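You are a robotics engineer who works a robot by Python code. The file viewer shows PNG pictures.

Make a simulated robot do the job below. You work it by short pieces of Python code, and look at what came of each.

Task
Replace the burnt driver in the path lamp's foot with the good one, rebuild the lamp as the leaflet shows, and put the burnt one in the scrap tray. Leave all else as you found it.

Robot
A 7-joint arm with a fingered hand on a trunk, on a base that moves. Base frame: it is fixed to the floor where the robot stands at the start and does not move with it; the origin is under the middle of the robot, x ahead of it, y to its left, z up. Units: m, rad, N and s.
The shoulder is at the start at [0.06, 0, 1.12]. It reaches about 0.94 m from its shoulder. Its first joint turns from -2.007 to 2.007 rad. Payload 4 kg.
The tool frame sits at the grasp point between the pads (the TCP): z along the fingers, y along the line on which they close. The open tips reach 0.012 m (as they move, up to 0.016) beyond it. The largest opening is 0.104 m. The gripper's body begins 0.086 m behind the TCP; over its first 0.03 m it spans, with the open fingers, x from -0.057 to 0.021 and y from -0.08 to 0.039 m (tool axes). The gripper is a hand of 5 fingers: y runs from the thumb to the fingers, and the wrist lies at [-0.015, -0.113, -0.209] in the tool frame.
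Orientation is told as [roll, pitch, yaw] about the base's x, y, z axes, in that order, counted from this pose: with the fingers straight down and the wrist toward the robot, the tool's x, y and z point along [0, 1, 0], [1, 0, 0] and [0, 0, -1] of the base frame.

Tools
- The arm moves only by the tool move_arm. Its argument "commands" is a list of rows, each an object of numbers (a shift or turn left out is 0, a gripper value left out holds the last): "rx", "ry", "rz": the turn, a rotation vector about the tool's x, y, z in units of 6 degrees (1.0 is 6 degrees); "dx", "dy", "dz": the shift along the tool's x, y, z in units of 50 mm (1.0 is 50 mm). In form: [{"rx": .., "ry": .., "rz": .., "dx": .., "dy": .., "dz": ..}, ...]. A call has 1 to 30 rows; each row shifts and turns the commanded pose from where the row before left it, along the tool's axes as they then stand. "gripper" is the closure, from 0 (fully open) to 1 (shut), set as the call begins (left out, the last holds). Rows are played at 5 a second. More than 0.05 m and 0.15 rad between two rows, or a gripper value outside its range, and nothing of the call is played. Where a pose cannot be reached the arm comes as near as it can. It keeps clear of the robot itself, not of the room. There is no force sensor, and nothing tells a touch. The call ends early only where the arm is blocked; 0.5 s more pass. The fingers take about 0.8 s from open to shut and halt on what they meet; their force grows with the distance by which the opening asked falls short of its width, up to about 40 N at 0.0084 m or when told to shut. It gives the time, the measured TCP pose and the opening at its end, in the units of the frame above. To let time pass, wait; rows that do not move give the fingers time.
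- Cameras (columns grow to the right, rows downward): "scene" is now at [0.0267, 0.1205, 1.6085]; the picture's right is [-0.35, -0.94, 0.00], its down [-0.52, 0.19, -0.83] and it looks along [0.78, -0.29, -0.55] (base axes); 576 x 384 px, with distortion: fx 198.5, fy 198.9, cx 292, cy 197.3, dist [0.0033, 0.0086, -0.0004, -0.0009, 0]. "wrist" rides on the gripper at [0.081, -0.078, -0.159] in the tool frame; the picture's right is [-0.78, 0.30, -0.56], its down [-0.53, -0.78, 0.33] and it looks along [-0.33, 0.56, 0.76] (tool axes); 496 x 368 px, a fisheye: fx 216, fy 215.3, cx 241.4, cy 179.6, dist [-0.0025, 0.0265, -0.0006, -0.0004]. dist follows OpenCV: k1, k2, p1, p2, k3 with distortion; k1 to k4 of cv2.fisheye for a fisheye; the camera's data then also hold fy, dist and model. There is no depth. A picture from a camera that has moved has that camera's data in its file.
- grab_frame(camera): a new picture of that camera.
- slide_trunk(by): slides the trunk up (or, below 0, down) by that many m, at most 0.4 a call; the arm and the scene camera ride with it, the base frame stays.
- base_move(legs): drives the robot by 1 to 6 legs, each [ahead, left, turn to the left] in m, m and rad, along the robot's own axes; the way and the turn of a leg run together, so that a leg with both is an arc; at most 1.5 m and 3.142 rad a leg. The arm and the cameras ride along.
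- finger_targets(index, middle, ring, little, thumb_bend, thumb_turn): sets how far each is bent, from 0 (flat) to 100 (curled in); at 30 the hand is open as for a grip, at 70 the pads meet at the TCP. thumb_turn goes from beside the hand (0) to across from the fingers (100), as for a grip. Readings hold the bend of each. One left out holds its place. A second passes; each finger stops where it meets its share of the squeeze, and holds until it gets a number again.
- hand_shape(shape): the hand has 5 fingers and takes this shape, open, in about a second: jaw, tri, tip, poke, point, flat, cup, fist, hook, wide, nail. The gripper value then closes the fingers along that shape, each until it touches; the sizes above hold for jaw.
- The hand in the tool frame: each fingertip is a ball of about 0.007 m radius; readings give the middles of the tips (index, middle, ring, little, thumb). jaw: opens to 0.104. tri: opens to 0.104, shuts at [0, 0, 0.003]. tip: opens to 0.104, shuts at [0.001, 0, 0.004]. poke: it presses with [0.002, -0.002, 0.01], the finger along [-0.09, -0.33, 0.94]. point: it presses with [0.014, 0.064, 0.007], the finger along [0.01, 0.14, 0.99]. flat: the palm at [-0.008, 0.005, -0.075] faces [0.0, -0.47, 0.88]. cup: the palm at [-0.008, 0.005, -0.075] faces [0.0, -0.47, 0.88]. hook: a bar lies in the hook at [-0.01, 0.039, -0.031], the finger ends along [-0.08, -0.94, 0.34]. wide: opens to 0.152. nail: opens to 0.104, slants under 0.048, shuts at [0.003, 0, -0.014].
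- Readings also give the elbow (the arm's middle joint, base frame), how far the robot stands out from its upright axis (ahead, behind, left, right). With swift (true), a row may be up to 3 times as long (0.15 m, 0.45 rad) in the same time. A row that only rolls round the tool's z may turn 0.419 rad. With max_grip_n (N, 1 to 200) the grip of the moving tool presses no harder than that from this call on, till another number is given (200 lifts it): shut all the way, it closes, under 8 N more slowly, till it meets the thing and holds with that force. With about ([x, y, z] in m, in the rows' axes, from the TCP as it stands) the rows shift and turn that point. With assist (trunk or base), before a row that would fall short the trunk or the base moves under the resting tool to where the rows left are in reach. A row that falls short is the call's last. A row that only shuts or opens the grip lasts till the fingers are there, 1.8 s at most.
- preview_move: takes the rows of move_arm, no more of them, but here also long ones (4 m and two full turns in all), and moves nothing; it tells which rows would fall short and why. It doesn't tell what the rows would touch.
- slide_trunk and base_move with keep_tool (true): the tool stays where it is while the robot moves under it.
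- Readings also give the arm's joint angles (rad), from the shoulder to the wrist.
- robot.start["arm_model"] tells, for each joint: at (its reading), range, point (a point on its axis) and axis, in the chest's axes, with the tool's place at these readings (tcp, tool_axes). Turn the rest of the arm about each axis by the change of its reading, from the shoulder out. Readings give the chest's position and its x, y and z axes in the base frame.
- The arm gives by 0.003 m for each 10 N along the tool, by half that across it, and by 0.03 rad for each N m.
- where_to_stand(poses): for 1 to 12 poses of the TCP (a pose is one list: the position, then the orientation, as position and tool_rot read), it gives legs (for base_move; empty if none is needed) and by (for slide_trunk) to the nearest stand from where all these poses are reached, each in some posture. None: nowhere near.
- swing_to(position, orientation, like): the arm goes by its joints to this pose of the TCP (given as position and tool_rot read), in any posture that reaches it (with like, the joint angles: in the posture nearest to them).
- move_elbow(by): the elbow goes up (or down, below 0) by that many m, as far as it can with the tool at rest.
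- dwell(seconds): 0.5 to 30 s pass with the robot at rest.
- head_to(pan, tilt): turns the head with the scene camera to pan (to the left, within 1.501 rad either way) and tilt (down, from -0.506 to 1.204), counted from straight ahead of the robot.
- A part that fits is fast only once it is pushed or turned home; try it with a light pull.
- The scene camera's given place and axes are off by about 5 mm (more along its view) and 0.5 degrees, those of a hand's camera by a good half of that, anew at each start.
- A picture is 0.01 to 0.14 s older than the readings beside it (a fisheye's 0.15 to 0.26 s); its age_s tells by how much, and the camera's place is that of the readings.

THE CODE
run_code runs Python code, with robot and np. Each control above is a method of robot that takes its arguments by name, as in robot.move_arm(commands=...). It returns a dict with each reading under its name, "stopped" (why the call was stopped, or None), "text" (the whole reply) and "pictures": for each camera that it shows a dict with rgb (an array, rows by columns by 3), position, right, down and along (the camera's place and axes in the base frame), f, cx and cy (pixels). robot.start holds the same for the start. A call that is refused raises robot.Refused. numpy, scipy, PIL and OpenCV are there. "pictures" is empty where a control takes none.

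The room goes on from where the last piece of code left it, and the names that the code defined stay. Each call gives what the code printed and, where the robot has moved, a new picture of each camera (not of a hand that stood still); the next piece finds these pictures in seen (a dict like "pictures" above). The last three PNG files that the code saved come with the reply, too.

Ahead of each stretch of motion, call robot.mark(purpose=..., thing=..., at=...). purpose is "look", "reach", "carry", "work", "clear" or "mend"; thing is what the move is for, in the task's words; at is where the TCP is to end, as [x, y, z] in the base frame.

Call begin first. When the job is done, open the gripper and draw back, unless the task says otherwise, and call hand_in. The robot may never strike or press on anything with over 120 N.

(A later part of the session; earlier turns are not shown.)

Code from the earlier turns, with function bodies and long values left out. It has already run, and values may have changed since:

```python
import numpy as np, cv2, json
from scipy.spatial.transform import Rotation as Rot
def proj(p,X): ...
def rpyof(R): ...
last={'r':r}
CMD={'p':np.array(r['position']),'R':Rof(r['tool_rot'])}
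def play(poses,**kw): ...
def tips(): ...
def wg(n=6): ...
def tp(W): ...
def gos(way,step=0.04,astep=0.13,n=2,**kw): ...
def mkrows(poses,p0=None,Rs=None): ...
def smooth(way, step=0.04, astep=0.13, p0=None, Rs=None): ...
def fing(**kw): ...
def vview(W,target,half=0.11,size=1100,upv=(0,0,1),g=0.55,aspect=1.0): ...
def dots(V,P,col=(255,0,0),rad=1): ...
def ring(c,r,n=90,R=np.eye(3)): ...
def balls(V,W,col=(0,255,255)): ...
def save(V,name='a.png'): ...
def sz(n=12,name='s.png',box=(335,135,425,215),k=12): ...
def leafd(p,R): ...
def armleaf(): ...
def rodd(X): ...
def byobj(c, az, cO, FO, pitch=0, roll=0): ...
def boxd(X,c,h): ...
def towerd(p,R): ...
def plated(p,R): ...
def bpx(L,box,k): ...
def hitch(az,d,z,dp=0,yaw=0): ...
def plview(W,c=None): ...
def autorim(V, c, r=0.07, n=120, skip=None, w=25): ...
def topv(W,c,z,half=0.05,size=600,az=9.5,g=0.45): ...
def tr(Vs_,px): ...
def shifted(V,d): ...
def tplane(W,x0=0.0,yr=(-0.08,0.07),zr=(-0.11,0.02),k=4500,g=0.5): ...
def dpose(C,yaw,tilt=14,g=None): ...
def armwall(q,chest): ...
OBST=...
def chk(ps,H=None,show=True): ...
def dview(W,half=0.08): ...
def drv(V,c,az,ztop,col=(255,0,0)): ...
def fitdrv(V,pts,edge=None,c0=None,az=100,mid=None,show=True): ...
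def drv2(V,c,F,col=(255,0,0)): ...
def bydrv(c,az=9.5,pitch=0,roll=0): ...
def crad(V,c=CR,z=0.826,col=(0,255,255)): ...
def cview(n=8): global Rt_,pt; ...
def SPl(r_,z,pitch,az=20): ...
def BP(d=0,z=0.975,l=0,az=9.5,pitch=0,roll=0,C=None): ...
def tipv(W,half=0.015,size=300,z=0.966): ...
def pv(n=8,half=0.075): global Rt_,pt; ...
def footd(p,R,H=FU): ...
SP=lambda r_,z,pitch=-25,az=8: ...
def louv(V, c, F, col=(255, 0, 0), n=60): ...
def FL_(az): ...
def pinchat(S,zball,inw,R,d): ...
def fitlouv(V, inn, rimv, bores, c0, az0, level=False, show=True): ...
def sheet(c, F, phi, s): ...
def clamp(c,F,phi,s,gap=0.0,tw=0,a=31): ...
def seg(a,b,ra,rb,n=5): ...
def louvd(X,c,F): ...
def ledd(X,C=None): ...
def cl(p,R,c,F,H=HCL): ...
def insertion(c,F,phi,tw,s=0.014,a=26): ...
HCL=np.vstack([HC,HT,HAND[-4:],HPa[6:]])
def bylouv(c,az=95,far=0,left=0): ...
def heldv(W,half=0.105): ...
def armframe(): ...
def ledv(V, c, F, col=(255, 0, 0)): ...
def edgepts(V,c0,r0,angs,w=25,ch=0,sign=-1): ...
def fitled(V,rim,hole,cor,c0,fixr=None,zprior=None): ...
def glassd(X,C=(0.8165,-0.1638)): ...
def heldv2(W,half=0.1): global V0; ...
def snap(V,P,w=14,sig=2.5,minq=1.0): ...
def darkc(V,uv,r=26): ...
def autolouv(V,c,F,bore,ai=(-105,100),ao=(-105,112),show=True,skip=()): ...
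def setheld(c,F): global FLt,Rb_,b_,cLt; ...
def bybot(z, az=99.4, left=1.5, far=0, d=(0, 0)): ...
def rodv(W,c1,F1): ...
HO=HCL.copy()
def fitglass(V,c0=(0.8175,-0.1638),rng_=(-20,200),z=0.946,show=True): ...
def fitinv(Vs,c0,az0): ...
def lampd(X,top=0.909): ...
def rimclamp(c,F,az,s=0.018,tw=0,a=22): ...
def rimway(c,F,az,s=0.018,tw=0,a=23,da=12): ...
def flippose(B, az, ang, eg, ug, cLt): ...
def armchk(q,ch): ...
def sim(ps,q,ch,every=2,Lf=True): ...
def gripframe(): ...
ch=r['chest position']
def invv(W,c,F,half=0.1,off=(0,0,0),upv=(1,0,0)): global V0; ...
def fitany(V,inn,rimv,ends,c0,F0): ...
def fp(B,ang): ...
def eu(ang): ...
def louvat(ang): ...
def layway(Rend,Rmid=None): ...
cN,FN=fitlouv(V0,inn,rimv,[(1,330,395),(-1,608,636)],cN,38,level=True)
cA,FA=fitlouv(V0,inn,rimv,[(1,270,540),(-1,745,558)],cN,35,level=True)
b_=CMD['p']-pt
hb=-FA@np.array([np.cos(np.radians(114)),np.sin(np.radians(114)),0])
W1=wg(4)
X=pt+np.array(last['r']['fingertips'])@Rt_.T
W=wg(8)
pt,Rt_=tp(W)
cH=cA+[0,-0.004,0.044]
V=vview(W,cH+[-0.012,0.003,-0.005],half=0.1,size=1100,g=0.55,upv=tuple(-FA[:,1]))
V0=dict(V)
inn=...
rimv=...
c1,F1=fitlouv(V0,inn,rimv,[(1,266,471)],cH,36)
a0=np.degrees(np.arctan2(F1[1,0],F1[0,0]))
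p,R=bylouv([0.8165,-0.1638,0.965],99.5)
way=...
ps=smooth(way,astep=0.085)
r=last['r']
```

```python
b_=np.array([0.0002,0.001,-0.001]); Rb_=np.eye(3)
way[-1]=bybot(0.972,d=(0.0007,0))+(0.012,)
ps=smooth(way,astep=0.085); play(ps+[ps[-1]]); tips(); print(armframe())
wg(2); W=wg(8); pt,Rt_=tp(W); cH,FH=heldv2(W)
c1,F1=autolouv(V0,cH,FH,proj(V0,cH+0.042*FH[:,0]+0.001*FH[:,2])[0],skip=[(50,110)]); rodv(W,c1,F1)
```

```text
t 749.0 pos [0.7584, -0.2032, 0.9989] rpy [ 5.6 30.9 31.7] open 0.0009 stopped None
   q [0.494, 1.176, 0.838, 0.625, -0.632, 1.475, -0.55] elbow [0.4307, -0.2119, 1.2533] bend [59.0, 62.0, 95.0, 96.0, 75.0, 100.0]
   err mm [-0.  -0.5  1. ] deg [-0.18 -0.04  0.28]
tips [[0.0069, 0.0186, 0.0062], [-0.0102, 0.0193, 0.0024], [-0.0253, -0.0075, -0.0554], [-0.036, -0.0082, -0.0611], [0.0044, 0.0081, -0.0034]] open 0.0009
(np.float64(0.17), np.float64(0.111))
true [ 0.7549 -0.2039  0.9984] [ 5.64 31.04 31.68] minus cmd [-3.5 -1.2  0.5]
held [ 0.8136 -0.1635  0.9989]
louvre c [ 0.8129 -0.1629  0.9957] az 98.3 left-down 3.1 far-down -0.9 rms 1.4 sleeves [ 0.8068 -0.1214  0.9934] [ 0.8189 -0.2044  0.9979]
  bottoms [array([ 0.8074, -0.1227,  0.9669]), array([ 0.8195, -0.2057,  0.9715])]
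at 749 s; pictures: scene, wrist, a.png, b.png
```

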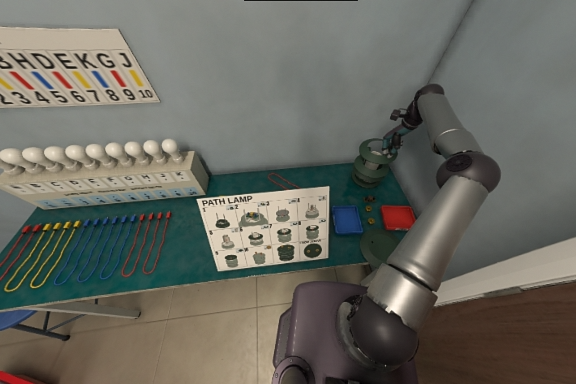

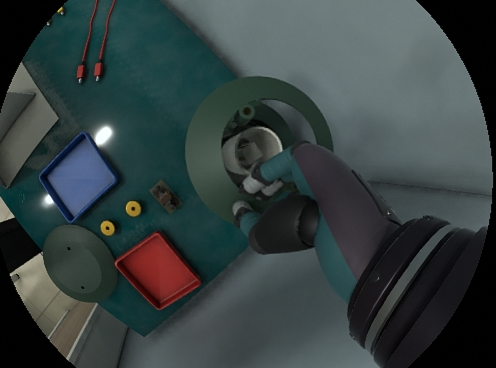

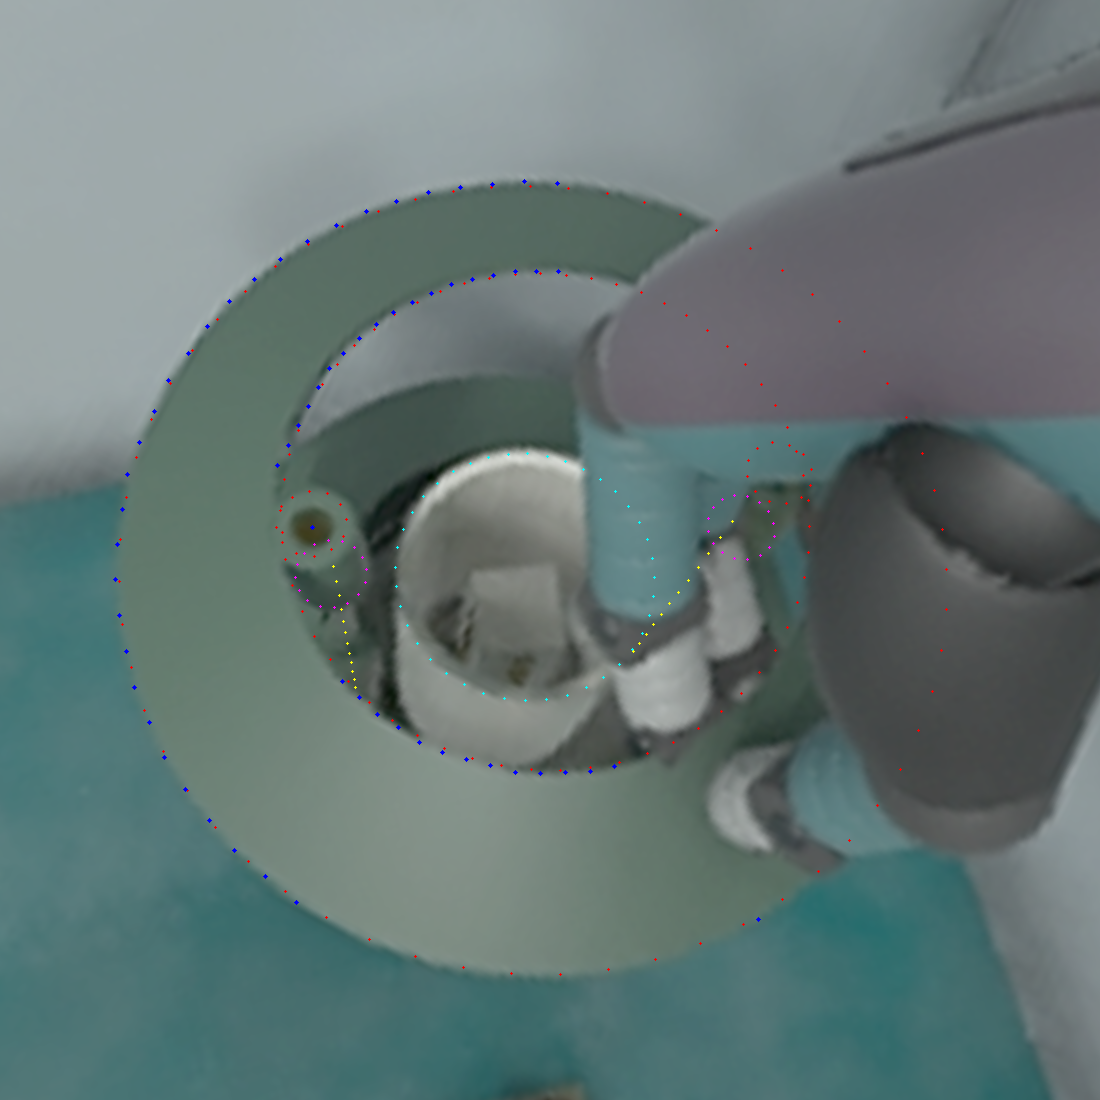

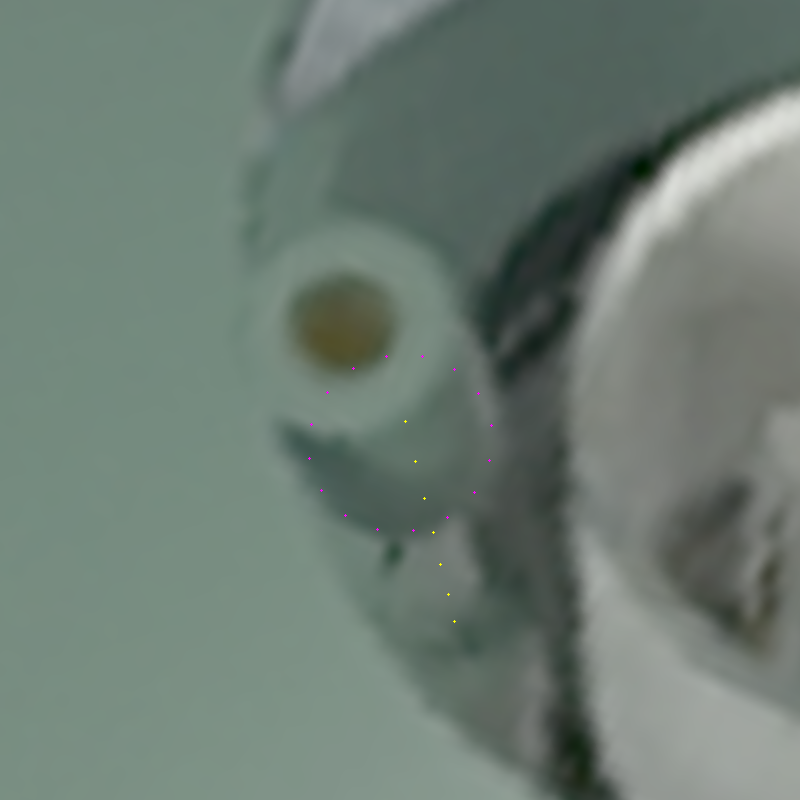

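```python
setheld(c1,F1); dd=(0.0005,0.0)
gos([bybot(0.9675,az=99.5,d=dd)],step=0.003,n=1)
wg(2); W=wg(8); pt,Rt_=tp(W); cH,FH=heldv2(W)
c1,F1=autolouv(V0,cH,FH,proj(V0,cH+0.042*FH[:,0]+0.001*FH[:,2])[0],skip=[(50,110)]); rodv(W,c1,F1)
```

```text
t 749.9 pos [0.7632, -0.2045, 0.9973] rpy [ 7.9 31.2 33.6] open 0.0009 stopped None
   q [0.456, 1.229, 0.84, 0.501, -0.623, 1.546, -0.602] elbow [0.4442, -0.2026, 1.2385] bend [59.0, 62.0, 95.0, 96.0, 75.0, 100.0]
   err mm [-0.2  0.1 -0.1] deg [-0.05  0.14 -0.21]
true [ 0.7612 -0.2043  0.9962] [ 8.02 31.13 33.77] minus cmd [-2.2  0.3 -1.2]
held [ 0.8184 -0.1623  0.9935]
louvre c [ 0.8186 -0.1622  0.9932] az 99.4 left-down 1.4 far-down 0.1 rms 1.8 sleeves [ 0.8117 -0.1208  0.9921] [ 0.8255 -0.2036  0.9942]
  bottoms [array([ 0.8118, -0.1214,  0.9656]), array([ 0.8256, -0.2043,  0.9677])]
at 750 s; pictures: scene, wrist, a.png, b.png
```

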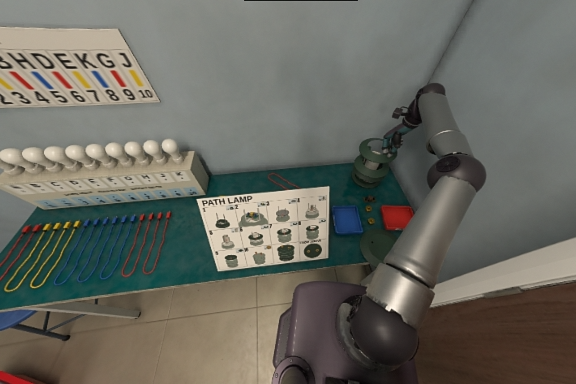

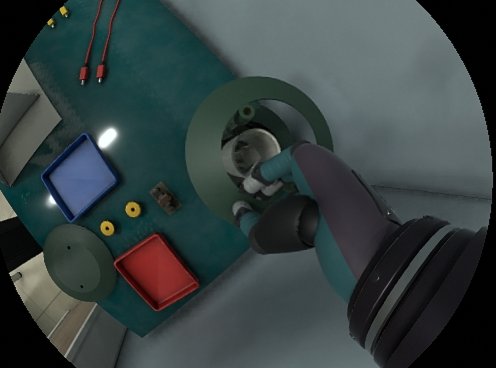

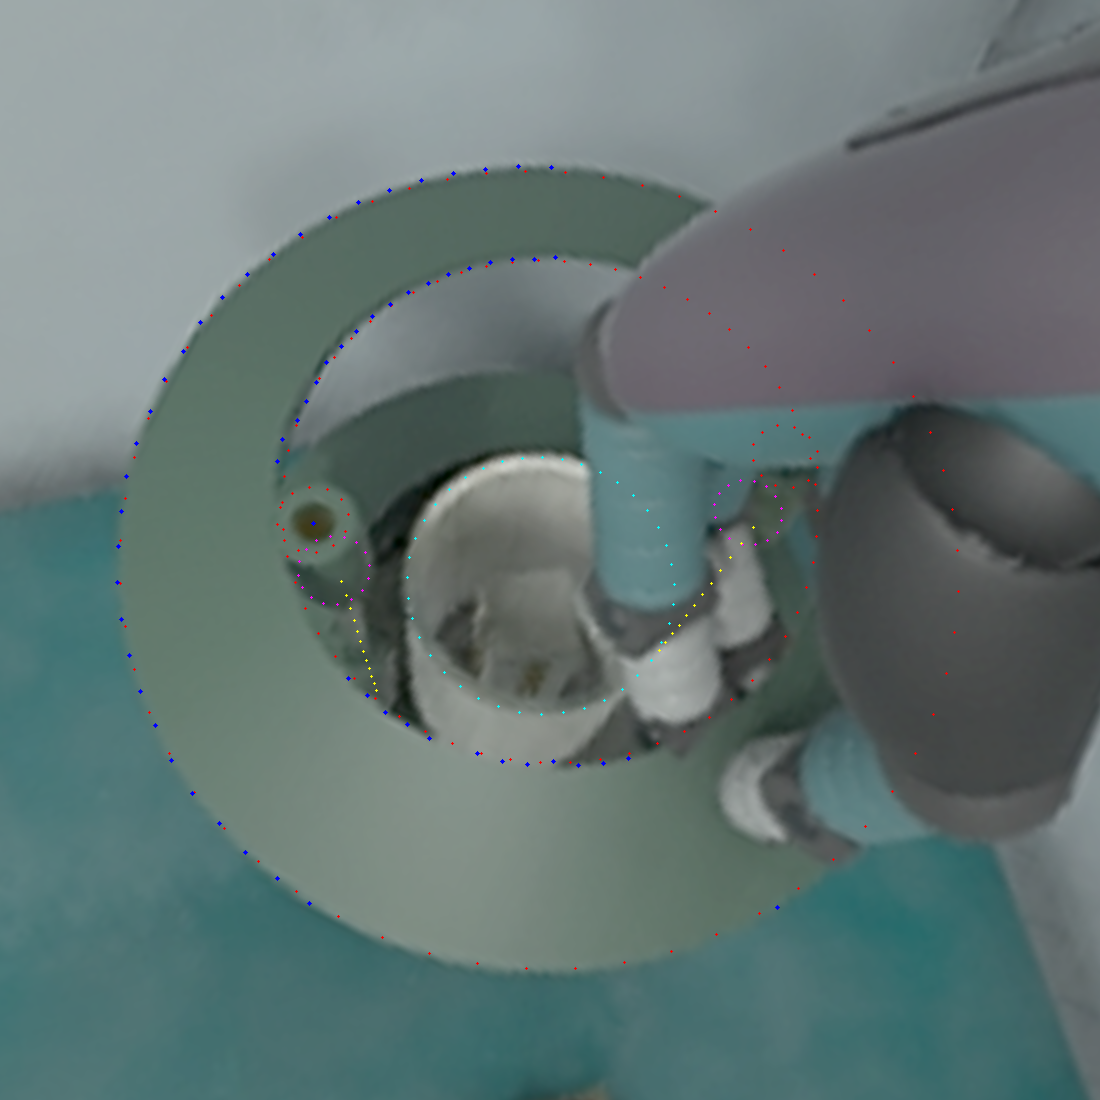

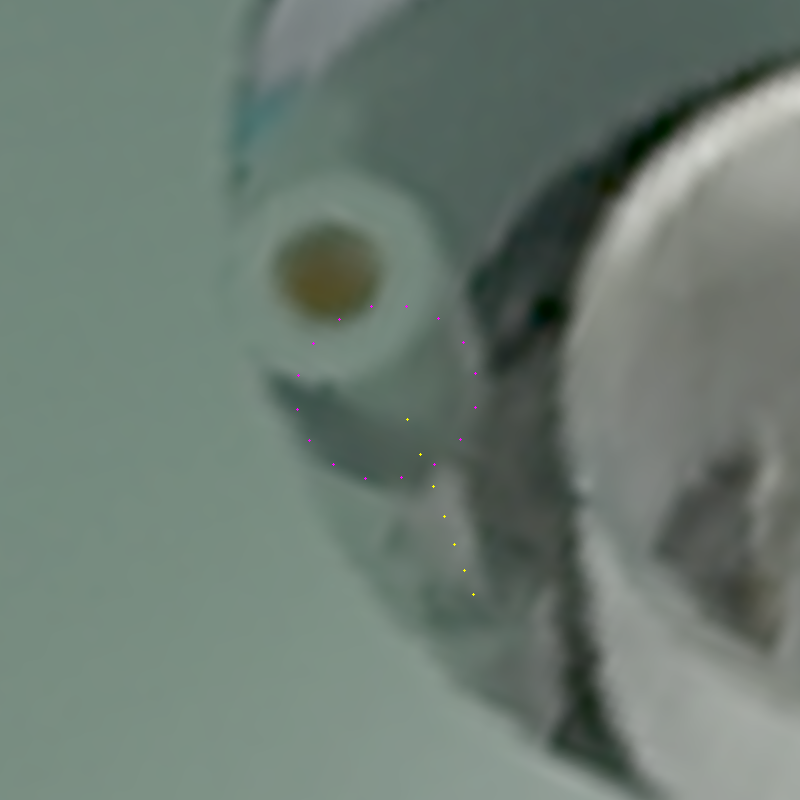

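```python
setheld(c1,F1); dd=(0.0010,0.0003)
ps=[bybot(z,az=99.5,d=dd) for z in (0.9665,0.966,0.9645,0.9625,0.9605,0.9585)]
play(ps+[ps[-1]]); tips()
wg(2); W=wg(8); pt,Rt_=tp(W); cH,FH=heldv2(W)
c1,F1=autolouv(V0,cH,FH,proj(V0,cH+0.042*FH[:,0]+0.001*FH[:,2])[0],skip=[(50,110)]); rodv(W,c1,F1)
```

```text
t 751.6 pos [0.7621, -0.2062, 0.9915] rpy [ 7.7 30.8 33.6] open 0.0009 stopped None
   q [0.469, 1.225, 0.84, 0.532, -0.621, 1.522, -0.599] elbow [0.4406, -0.2099, 1.2349] bend [59.0, 62.0, 95.0, 96.0, 75.0, 100.0]
   err mm [-0.1 -0.5  1.2] deg [ 0.03 -0.18 -0.15]
tips [[0.0069, 0.0186, 0.0062], [-0.0102, 0.0193, 0.0024], [-0.0253, -0.0075, -0.0554], [-0.036, -0.0082, -0.0611], [0.0044, 0.0081, -0.0034]] open 0.0009
true [ 0.7615 -0.2059  0.9912] [ 7.62 30.81 33.48] minus cmd [-0.7 -0.2  1. ]
held [ 0.8191 -0.1639  0.9886]
louvre c [ 0.8189 -0.1638  0.9887] az 99.3 left-down 1.7 far-down -0.5 rms 1.6 sleeves [ 0.8121 -0.1224  0.9874] [ 0.8256 -0.2053  0.9899]
  bottoms [array([ 0.8125, -0.1231,  0.9609]), array([ 0.826 , -0.206 ,  0.9635])]
at 752 s; pictures: scene, wrist, a.png, b.png
```

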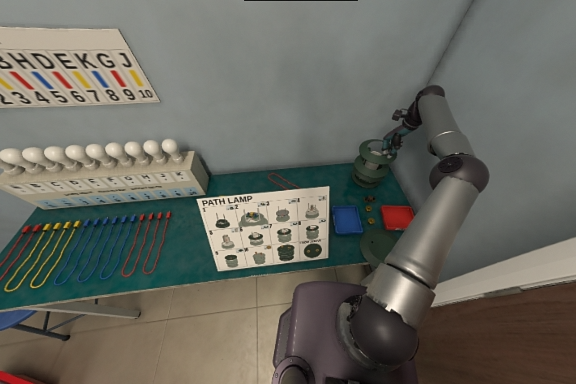

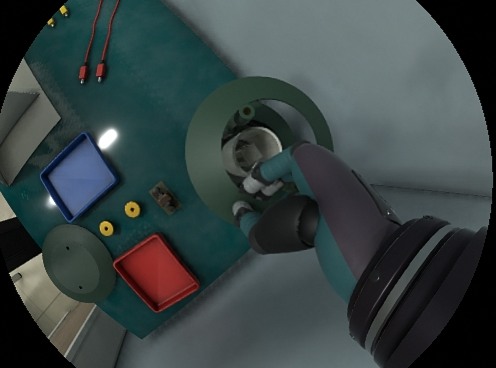

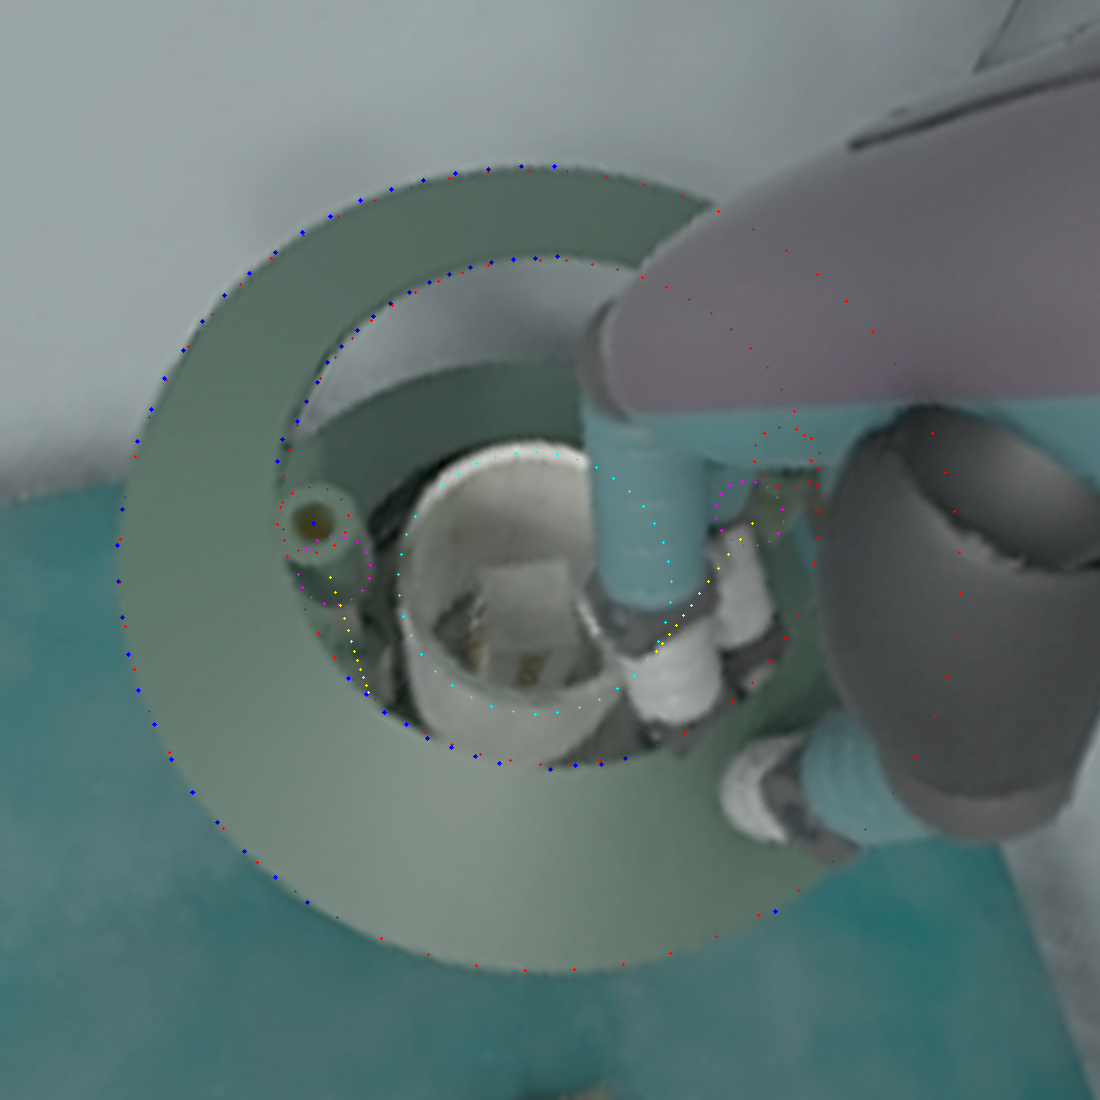

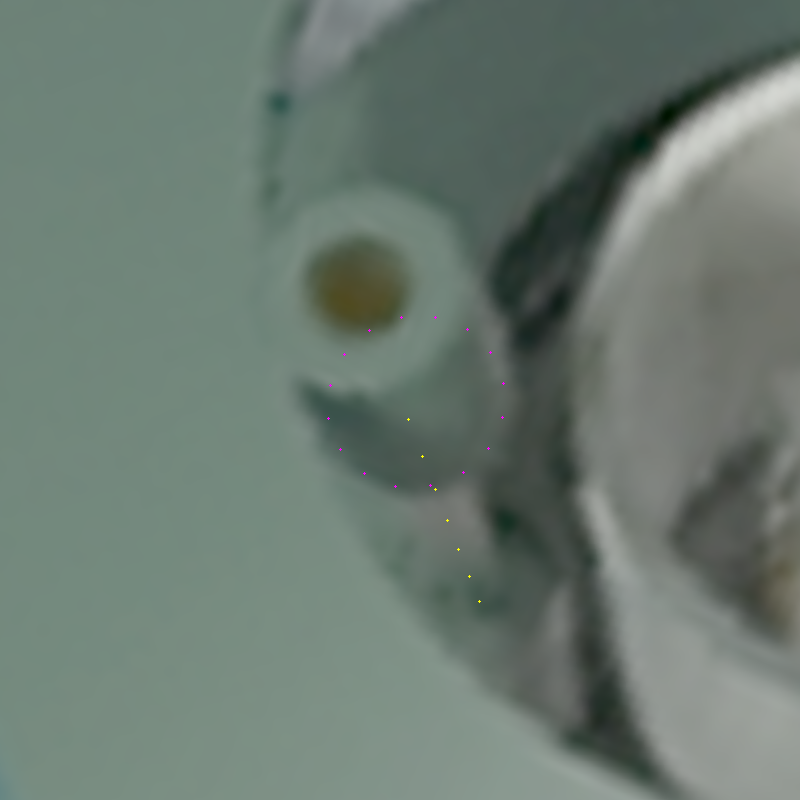

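```python
d2=(0.0002,0.0005)
ps=[bybot(z,az=99.5,left=l,d=d2) for z,l in ((0.956,1.3),(0.953,1.0),(0.950,0.8))]
play(ps+[ps[-1]])
wg(2); W=wg(4); pt,Rt_=tp(W); cH,FH=heldv2(W)
c1,F1=autolouv(V0,cH,FH,proj(V0,cH+0.042*FH[:,0]+0.001*FH[:,2])[0],skip=[(50,110)])
dev=np.degrees(Rot.from_matrix(F1@FH.T).magnitude()); print('dev',dev)
if dev<2.0:
    ps=[bybot(z,az=99.5,left=l,d=d2) for z,l in ((0.945,0.5),(0.940,0.3),(0.9365,0.2),(0.9345,0.2))]
    p,R=ps[-1]; X=p-b_+HCL[:,:3]@R.T; print((glassd(X)-HCL[:,3]).min())
    play(ps+[ps[-1]]); tips()
    wg(2); W=wg(8); pt,Rt_=tp(W); cH,FH=heldv2(W)
    c1,F1=autolouv(V0,cH,FH,proj(V0,cH+0.042*FH[:,0]+0.001*FH[:,2])[0],skip=[(50,110)]); rodv(W,c1,F1)
    for ang in (28,):
      h=np.array([np.cos(np.radians(ang)),np.sin(np.radians(ang)),0])
      for a,z in ((0,0),(0.004,0.0015),(0.008,0.004),(0.012,0.007),(0.016,0.010),(0.019,0.016),(0.021,0.028)):
        X=pt+a*h+[0,0,z]+HO[:,:3]@Rt_.T; print(ang,a,z,(glassd(X)-HO[:,3]).min().round(4),(louvd(X[:30],c1,F1)-HO[:30,3]).min().round(4),(OBST['rods'](X)-HO[:,3]).min().round(4),np.linalg.norm(X[[0,15],:2]-c1[:2],axis=1).round(4))
```

```text
t 752.6 pos [0.7615, -0.2048, 0.9827] rpy [ 8.3 30.8 33.9] open 0.0009 stopped None
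   q [0.473, 1.237, 0.836, 0.541, -0.618, 1.508, -0.599] elbow [0.4427, -0.2076, 1.2348] bend [59.0, 62.0, 95.0, 96.0, 75.0, 100.0]
   err mm [0.  1.  1.8] deg [-0.22 -0.07 -0.1 ]
true [ 0.7602 -0.2052  0.9823] [ 8.36 30.74 33.83] minus cmd [-1.3  0.6  1.4]
held [ 0.8177 -0.1632  0.9797]
louvre c [ 0.8174 -0.1632  0.98  ] az 99.3 left-down 1.4 far-down -0.3 rms 1.7 sleeves [ 0.8106 -0.1218  0.9789] [ 0.8242 -0.2046  0.9811]
  bottoms [array([ 0.8109, -0.1224,  0.9525]), array([ 0.8244, -0.2053,  0.9546])]
dev 0.44608441036146795
0.00632562582863362
t 753.9 pos [0.7598, -0.2054, 0.9714] rpy [ 8.9 29.6 34.1] open 0.0 stopped None
   q [0.485, 1.253, 0.84, 0.552, -0.607, 1.48, -0.606] elbow [0.4411, -0.2114, 1.2308] bend [59.0, 59.0, 96.0, 96.0, 73.0, 100.0]
   err mm [-1.7  0.7  6.8] deg [ 0.35 -0.83 -0.28]
tips [[0.0074, 0.0182, 0.0064], [-0.011, 0.0214, 0.0047], [-0.0253, -0.0069, -0.0558], [-0.036, -0.0082, -0.0611], [0.0028, 0.0073, -0.001]] open 0.0
true [ 0.7575 -0.2042  0.9708] [ 8.87 29.69 34.1 ] minus cmd [-4.   1.9  6.2]
held [ 0.8151 -0.1622  0.9696]
louvre c [ 0.8116 -0.1626  0.9767] az 99.2 left-down 0.9 far-down -9.4 rms 1.3 sleeves [ 0.8048 -0.1211  0.976 ] [ 0.8183 -0.204   0.9774]
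  bottoms [array([ 0.8092, -0.1209,  0.9499]), array([ 0.8226, -0.2038,  0.9513])]
28 0 0 0.0106 0.0036 0.0161 [0.0459 0.0482]
28 0.004 0.0015 0.0098 0.004 0.0163 [0.0419 0.0445]
28 0.008 0.004 0.0099 0.0052 0.0166 [0.0379 0.0408]
28 0.012 0.007 0.0102 0.006 0.0171 [0.0339 0.0372]
28 0.016 0.01 0.011 0.0068 0.0176 [0.0299 0.0336]
28 0.019 0.016 0.0161 0.0074 0.0193 [0.0269 0.0311]
28 0.021 0.028 0.0278 0.0104 0.0247 [0.0249 0.0294]
at 754 s; pictures: scene, wrist, a.png, b.png
```

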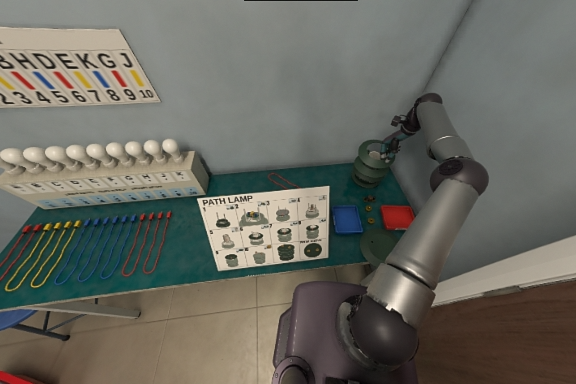

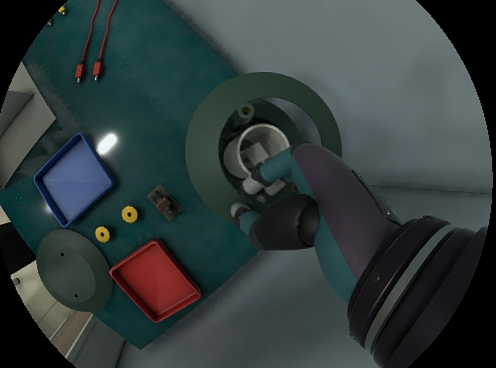

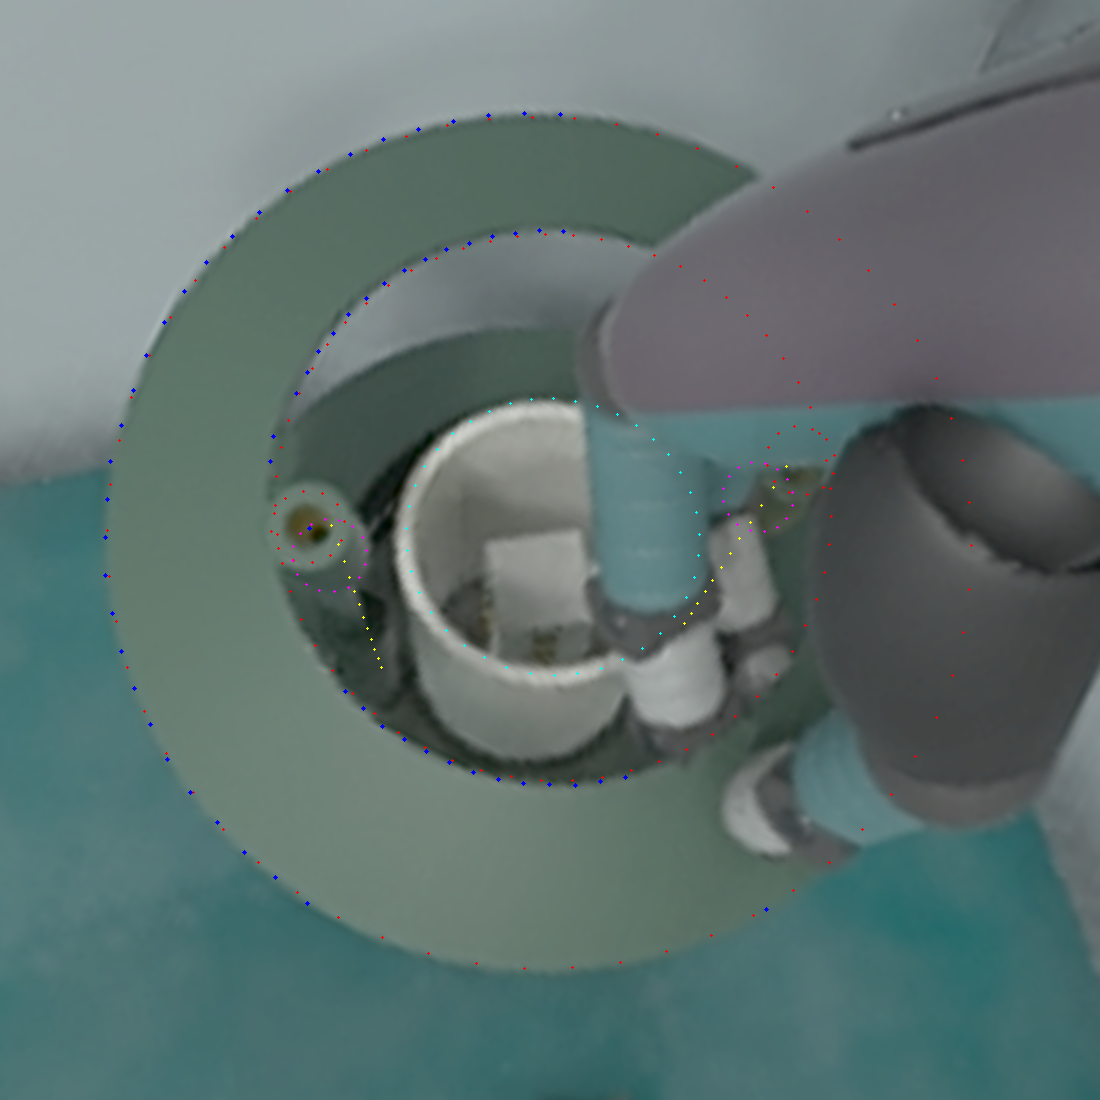

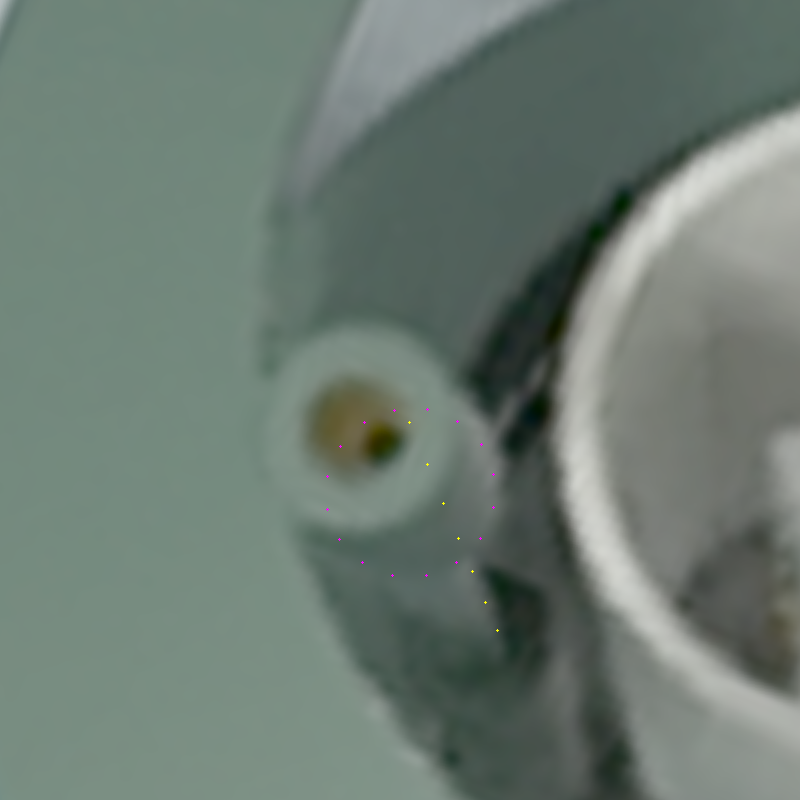

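```python
robot.mark(purpose='mend',thing='louvre',at=list(bybot(0.9475)[0]))
d2=(0.0008,0.0005)
ps=[bybot(z,az=99.5,left=0.6,d=d2) for z in (0.939,0.9435,0.9475)]
play(ps+[ps[-1]]); tips()
wg(2); W=wg(6); pt,Rt_=tp(W); cH,FH=heldv2(W)
c1,F1=autolouv(V0,cH,FH,proj(V0,cH+0.042*FH[:,0]+0.001*FH[:,2])[0],skip=[(50,110)]); rodv(W,c1,F1)
```

```text
t 755.1 pos [0.7629, -0.2053, 0.9791] rpy [ 8.7 30.5 34. ] open 0.0 stopped None
   q [0.471, 1.244, 0.831, 0.531, -0.607, 1.506, -0.606] elbow [0.4405, -0.2101, 1.2318] bend [59.0, 59.0, 95.0, 96.0, 77.0, 100.0]
   err mm [0.8 0.6 1. ] deg [-0.   -0.1  -0.19]
tips [[0.0086, 0.0188, 0.0059], [-0.0103, 0.0206, 0.0043], [-0.0243, -0.0062, -0.0549], [-0.036, -0.0082, -0.0611], [0.0045, 0.0072, -0.0021]] open 0.0
true [ 0.7616 -0.2054  0.9802] [ 8.57 30.58 34.01] minus cmd [-0.5  0.6  2. ]
held [ 0.819  -0.1633  0.9778]
louvre c [ 0.8173 -0.1626  0.9766] az 97.8 left-down -0.6 far-down 0.6 rms 1.5 sleeves [ 0.8116 -0.121   0.9771] [ 0.823  -0.2042  0.9761]
  bottoms [array([ 0.8113, -0.1208,  0.9506]), array([ 0.8227, -0.204 ,  0.9496])]
at 755 s; pictures: scene, wrist, a.png, b.png
```

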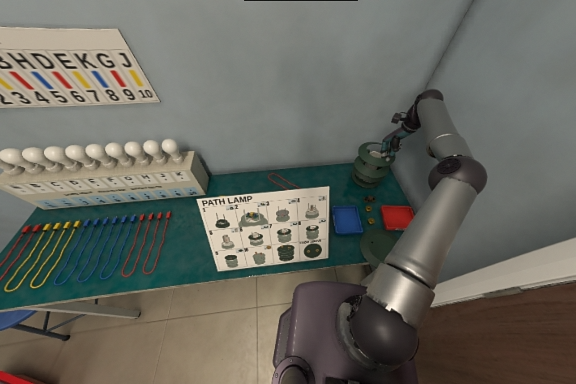

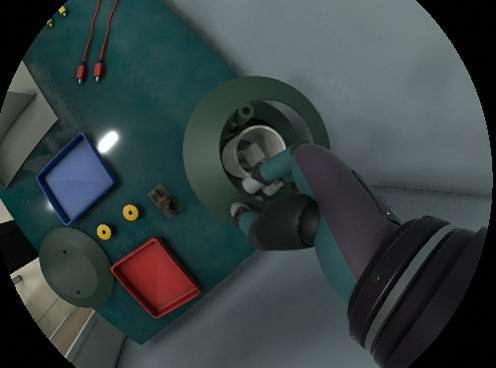

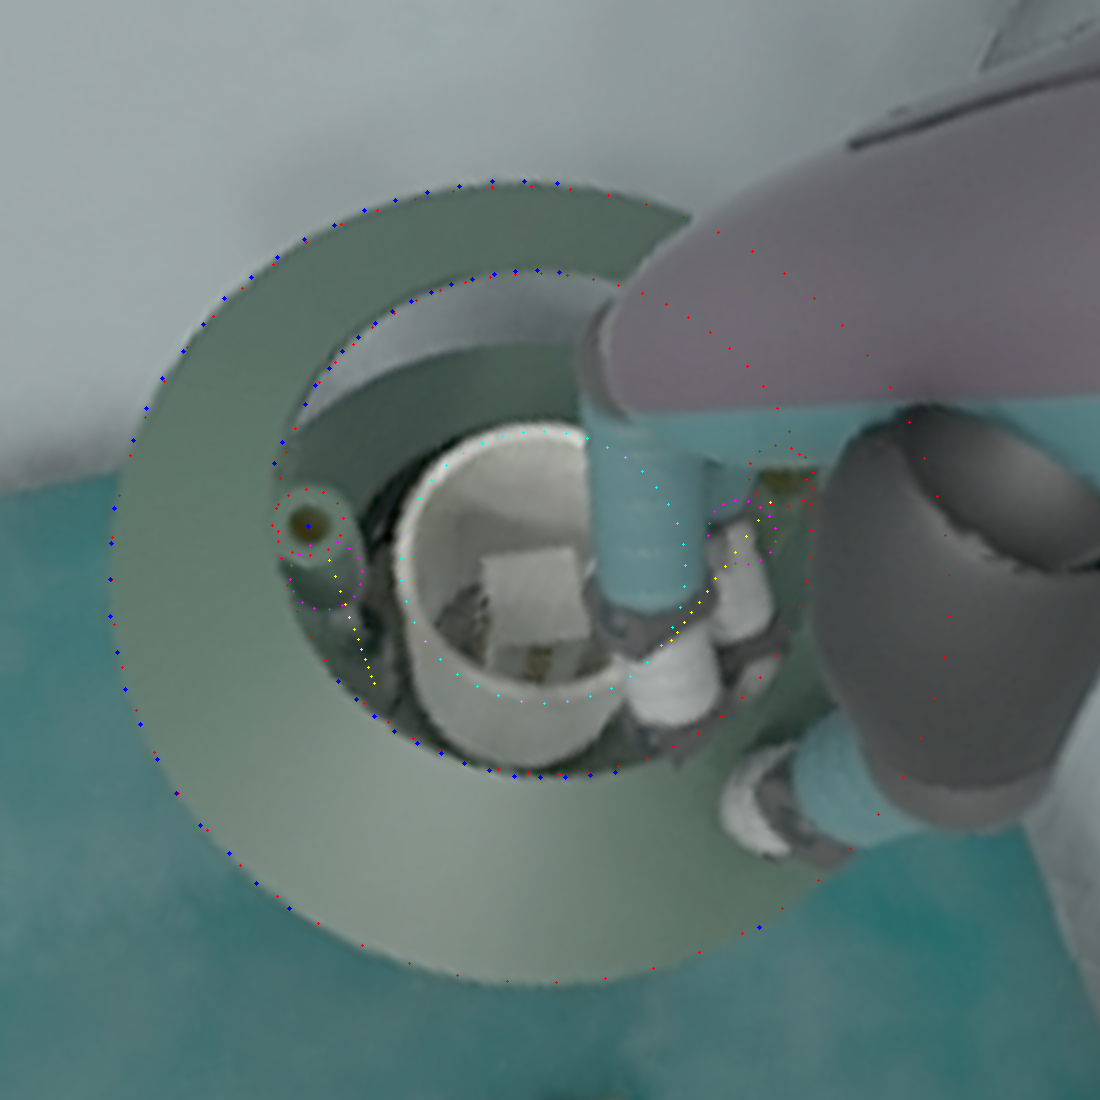

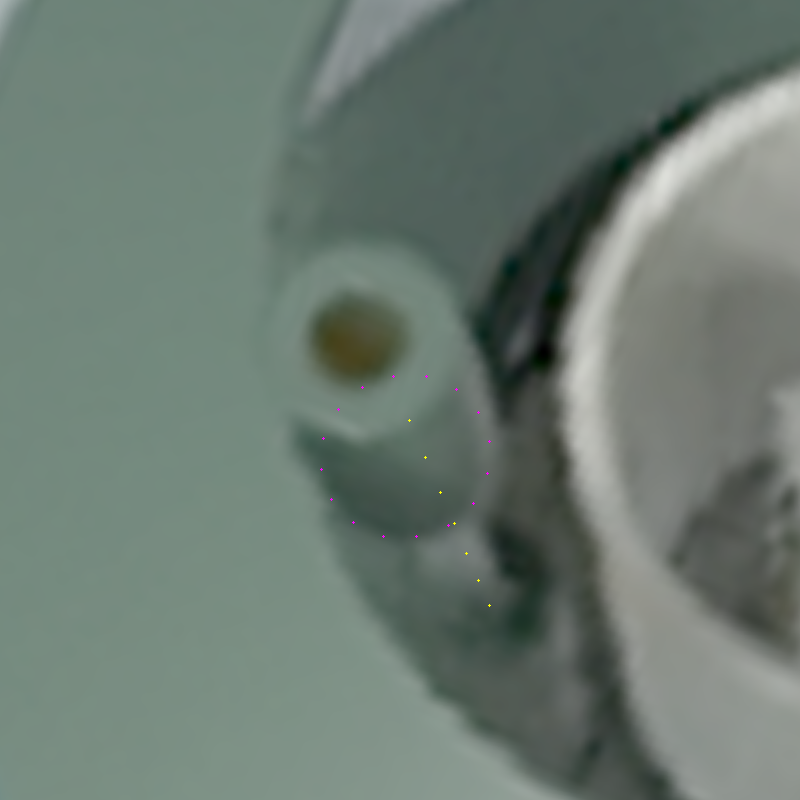

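```python
robot.mark(purpose='clear',thing='louvre',at=list(CMD['p']+[0.018,0.009,0.03]))
fing(index=56,middle=56,thumb_bend=60)
h=np.array([np.cos(np.radians(28)),np.sin(np.radians(28)),0]); p0=CMD['p'].copy(); R_=CMD['R']
ps=[(p0+a*h+[0,0,z],R_) for a,z in ((0.003,-0.003),(0.007,-0.005),(0.011,-0.005),(0.015,-0.003),(0.018,0.002),(0.02,0.014),(0.018,0.03))]
print(robot.preview_move(commands=mkrows(ps))['text'][:30])
play(ps); tips()
wg(2); W=wg(8); WA=W; pt,Rt_=tp(W)
V=vview(W,[0.8165,-0.164,0.935],half=0.11,size=1100,g=0.55,upv=(1,0,0)); V0=dict(V); V0['rgb']=V['rgb'].copy(); louv(V,np.array([0.8165,-0.1642,0.937]),FL_(99.4)); dots(V,ring([0.8165,-0.1638,0.946],0.029,40),(0,255,255)); save(V)
S=sz(8,'s.png',(335,120,415,200),10)
```

```text
bend [56.0, 59.0, 95.0, 96.0, 61.0, 100.0] open 0.0277 
  tips [[0.008, 0.0222, 0.0079], [-0.0115, 0.0223, 0.0043], [-0.0243, -0.0062, -0.0549], [-0.036, -0.0082, -0.0611], [0.0014, -0.0203, 0.003]] 
  span [0.0433 0.0445 0.0649 0.0752]
every row is in reach
fingerti
t 758.6 pos [0.7783, -0.1979, 1.0091] rpy [ 8.7 30.3 33.9] open 0.0313 stopped None
   q [0.363, 1.288, 0.813, 0.288, -0.604, 1.641, -0.649] elbow [0.4614, -0.1791, 1.2159] bend [55.0, 56.0, 95.0, 96.0, 60.0, 100.0]
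   err mm [ 0.3 -0.4  1. ] deg [ 0.12 -0.29 -0.31]
tips [[0.0057, 0.0265, 0.0043], [-0.0109, 0.025, 0.0043], [-0.0243, -0.0062, -0.0549], [-0.036, -0.0082, -0.0611], [0.001, -0.0201, 0.0025]] open 0.0313
true [ 0.7768 -0.1966  1.0093] [ 8.57 30.37 33.98] minus cmd [-1.2  0.9  1.2]
at 759 s; pictures: scene, wrist, a.png, s.png
```

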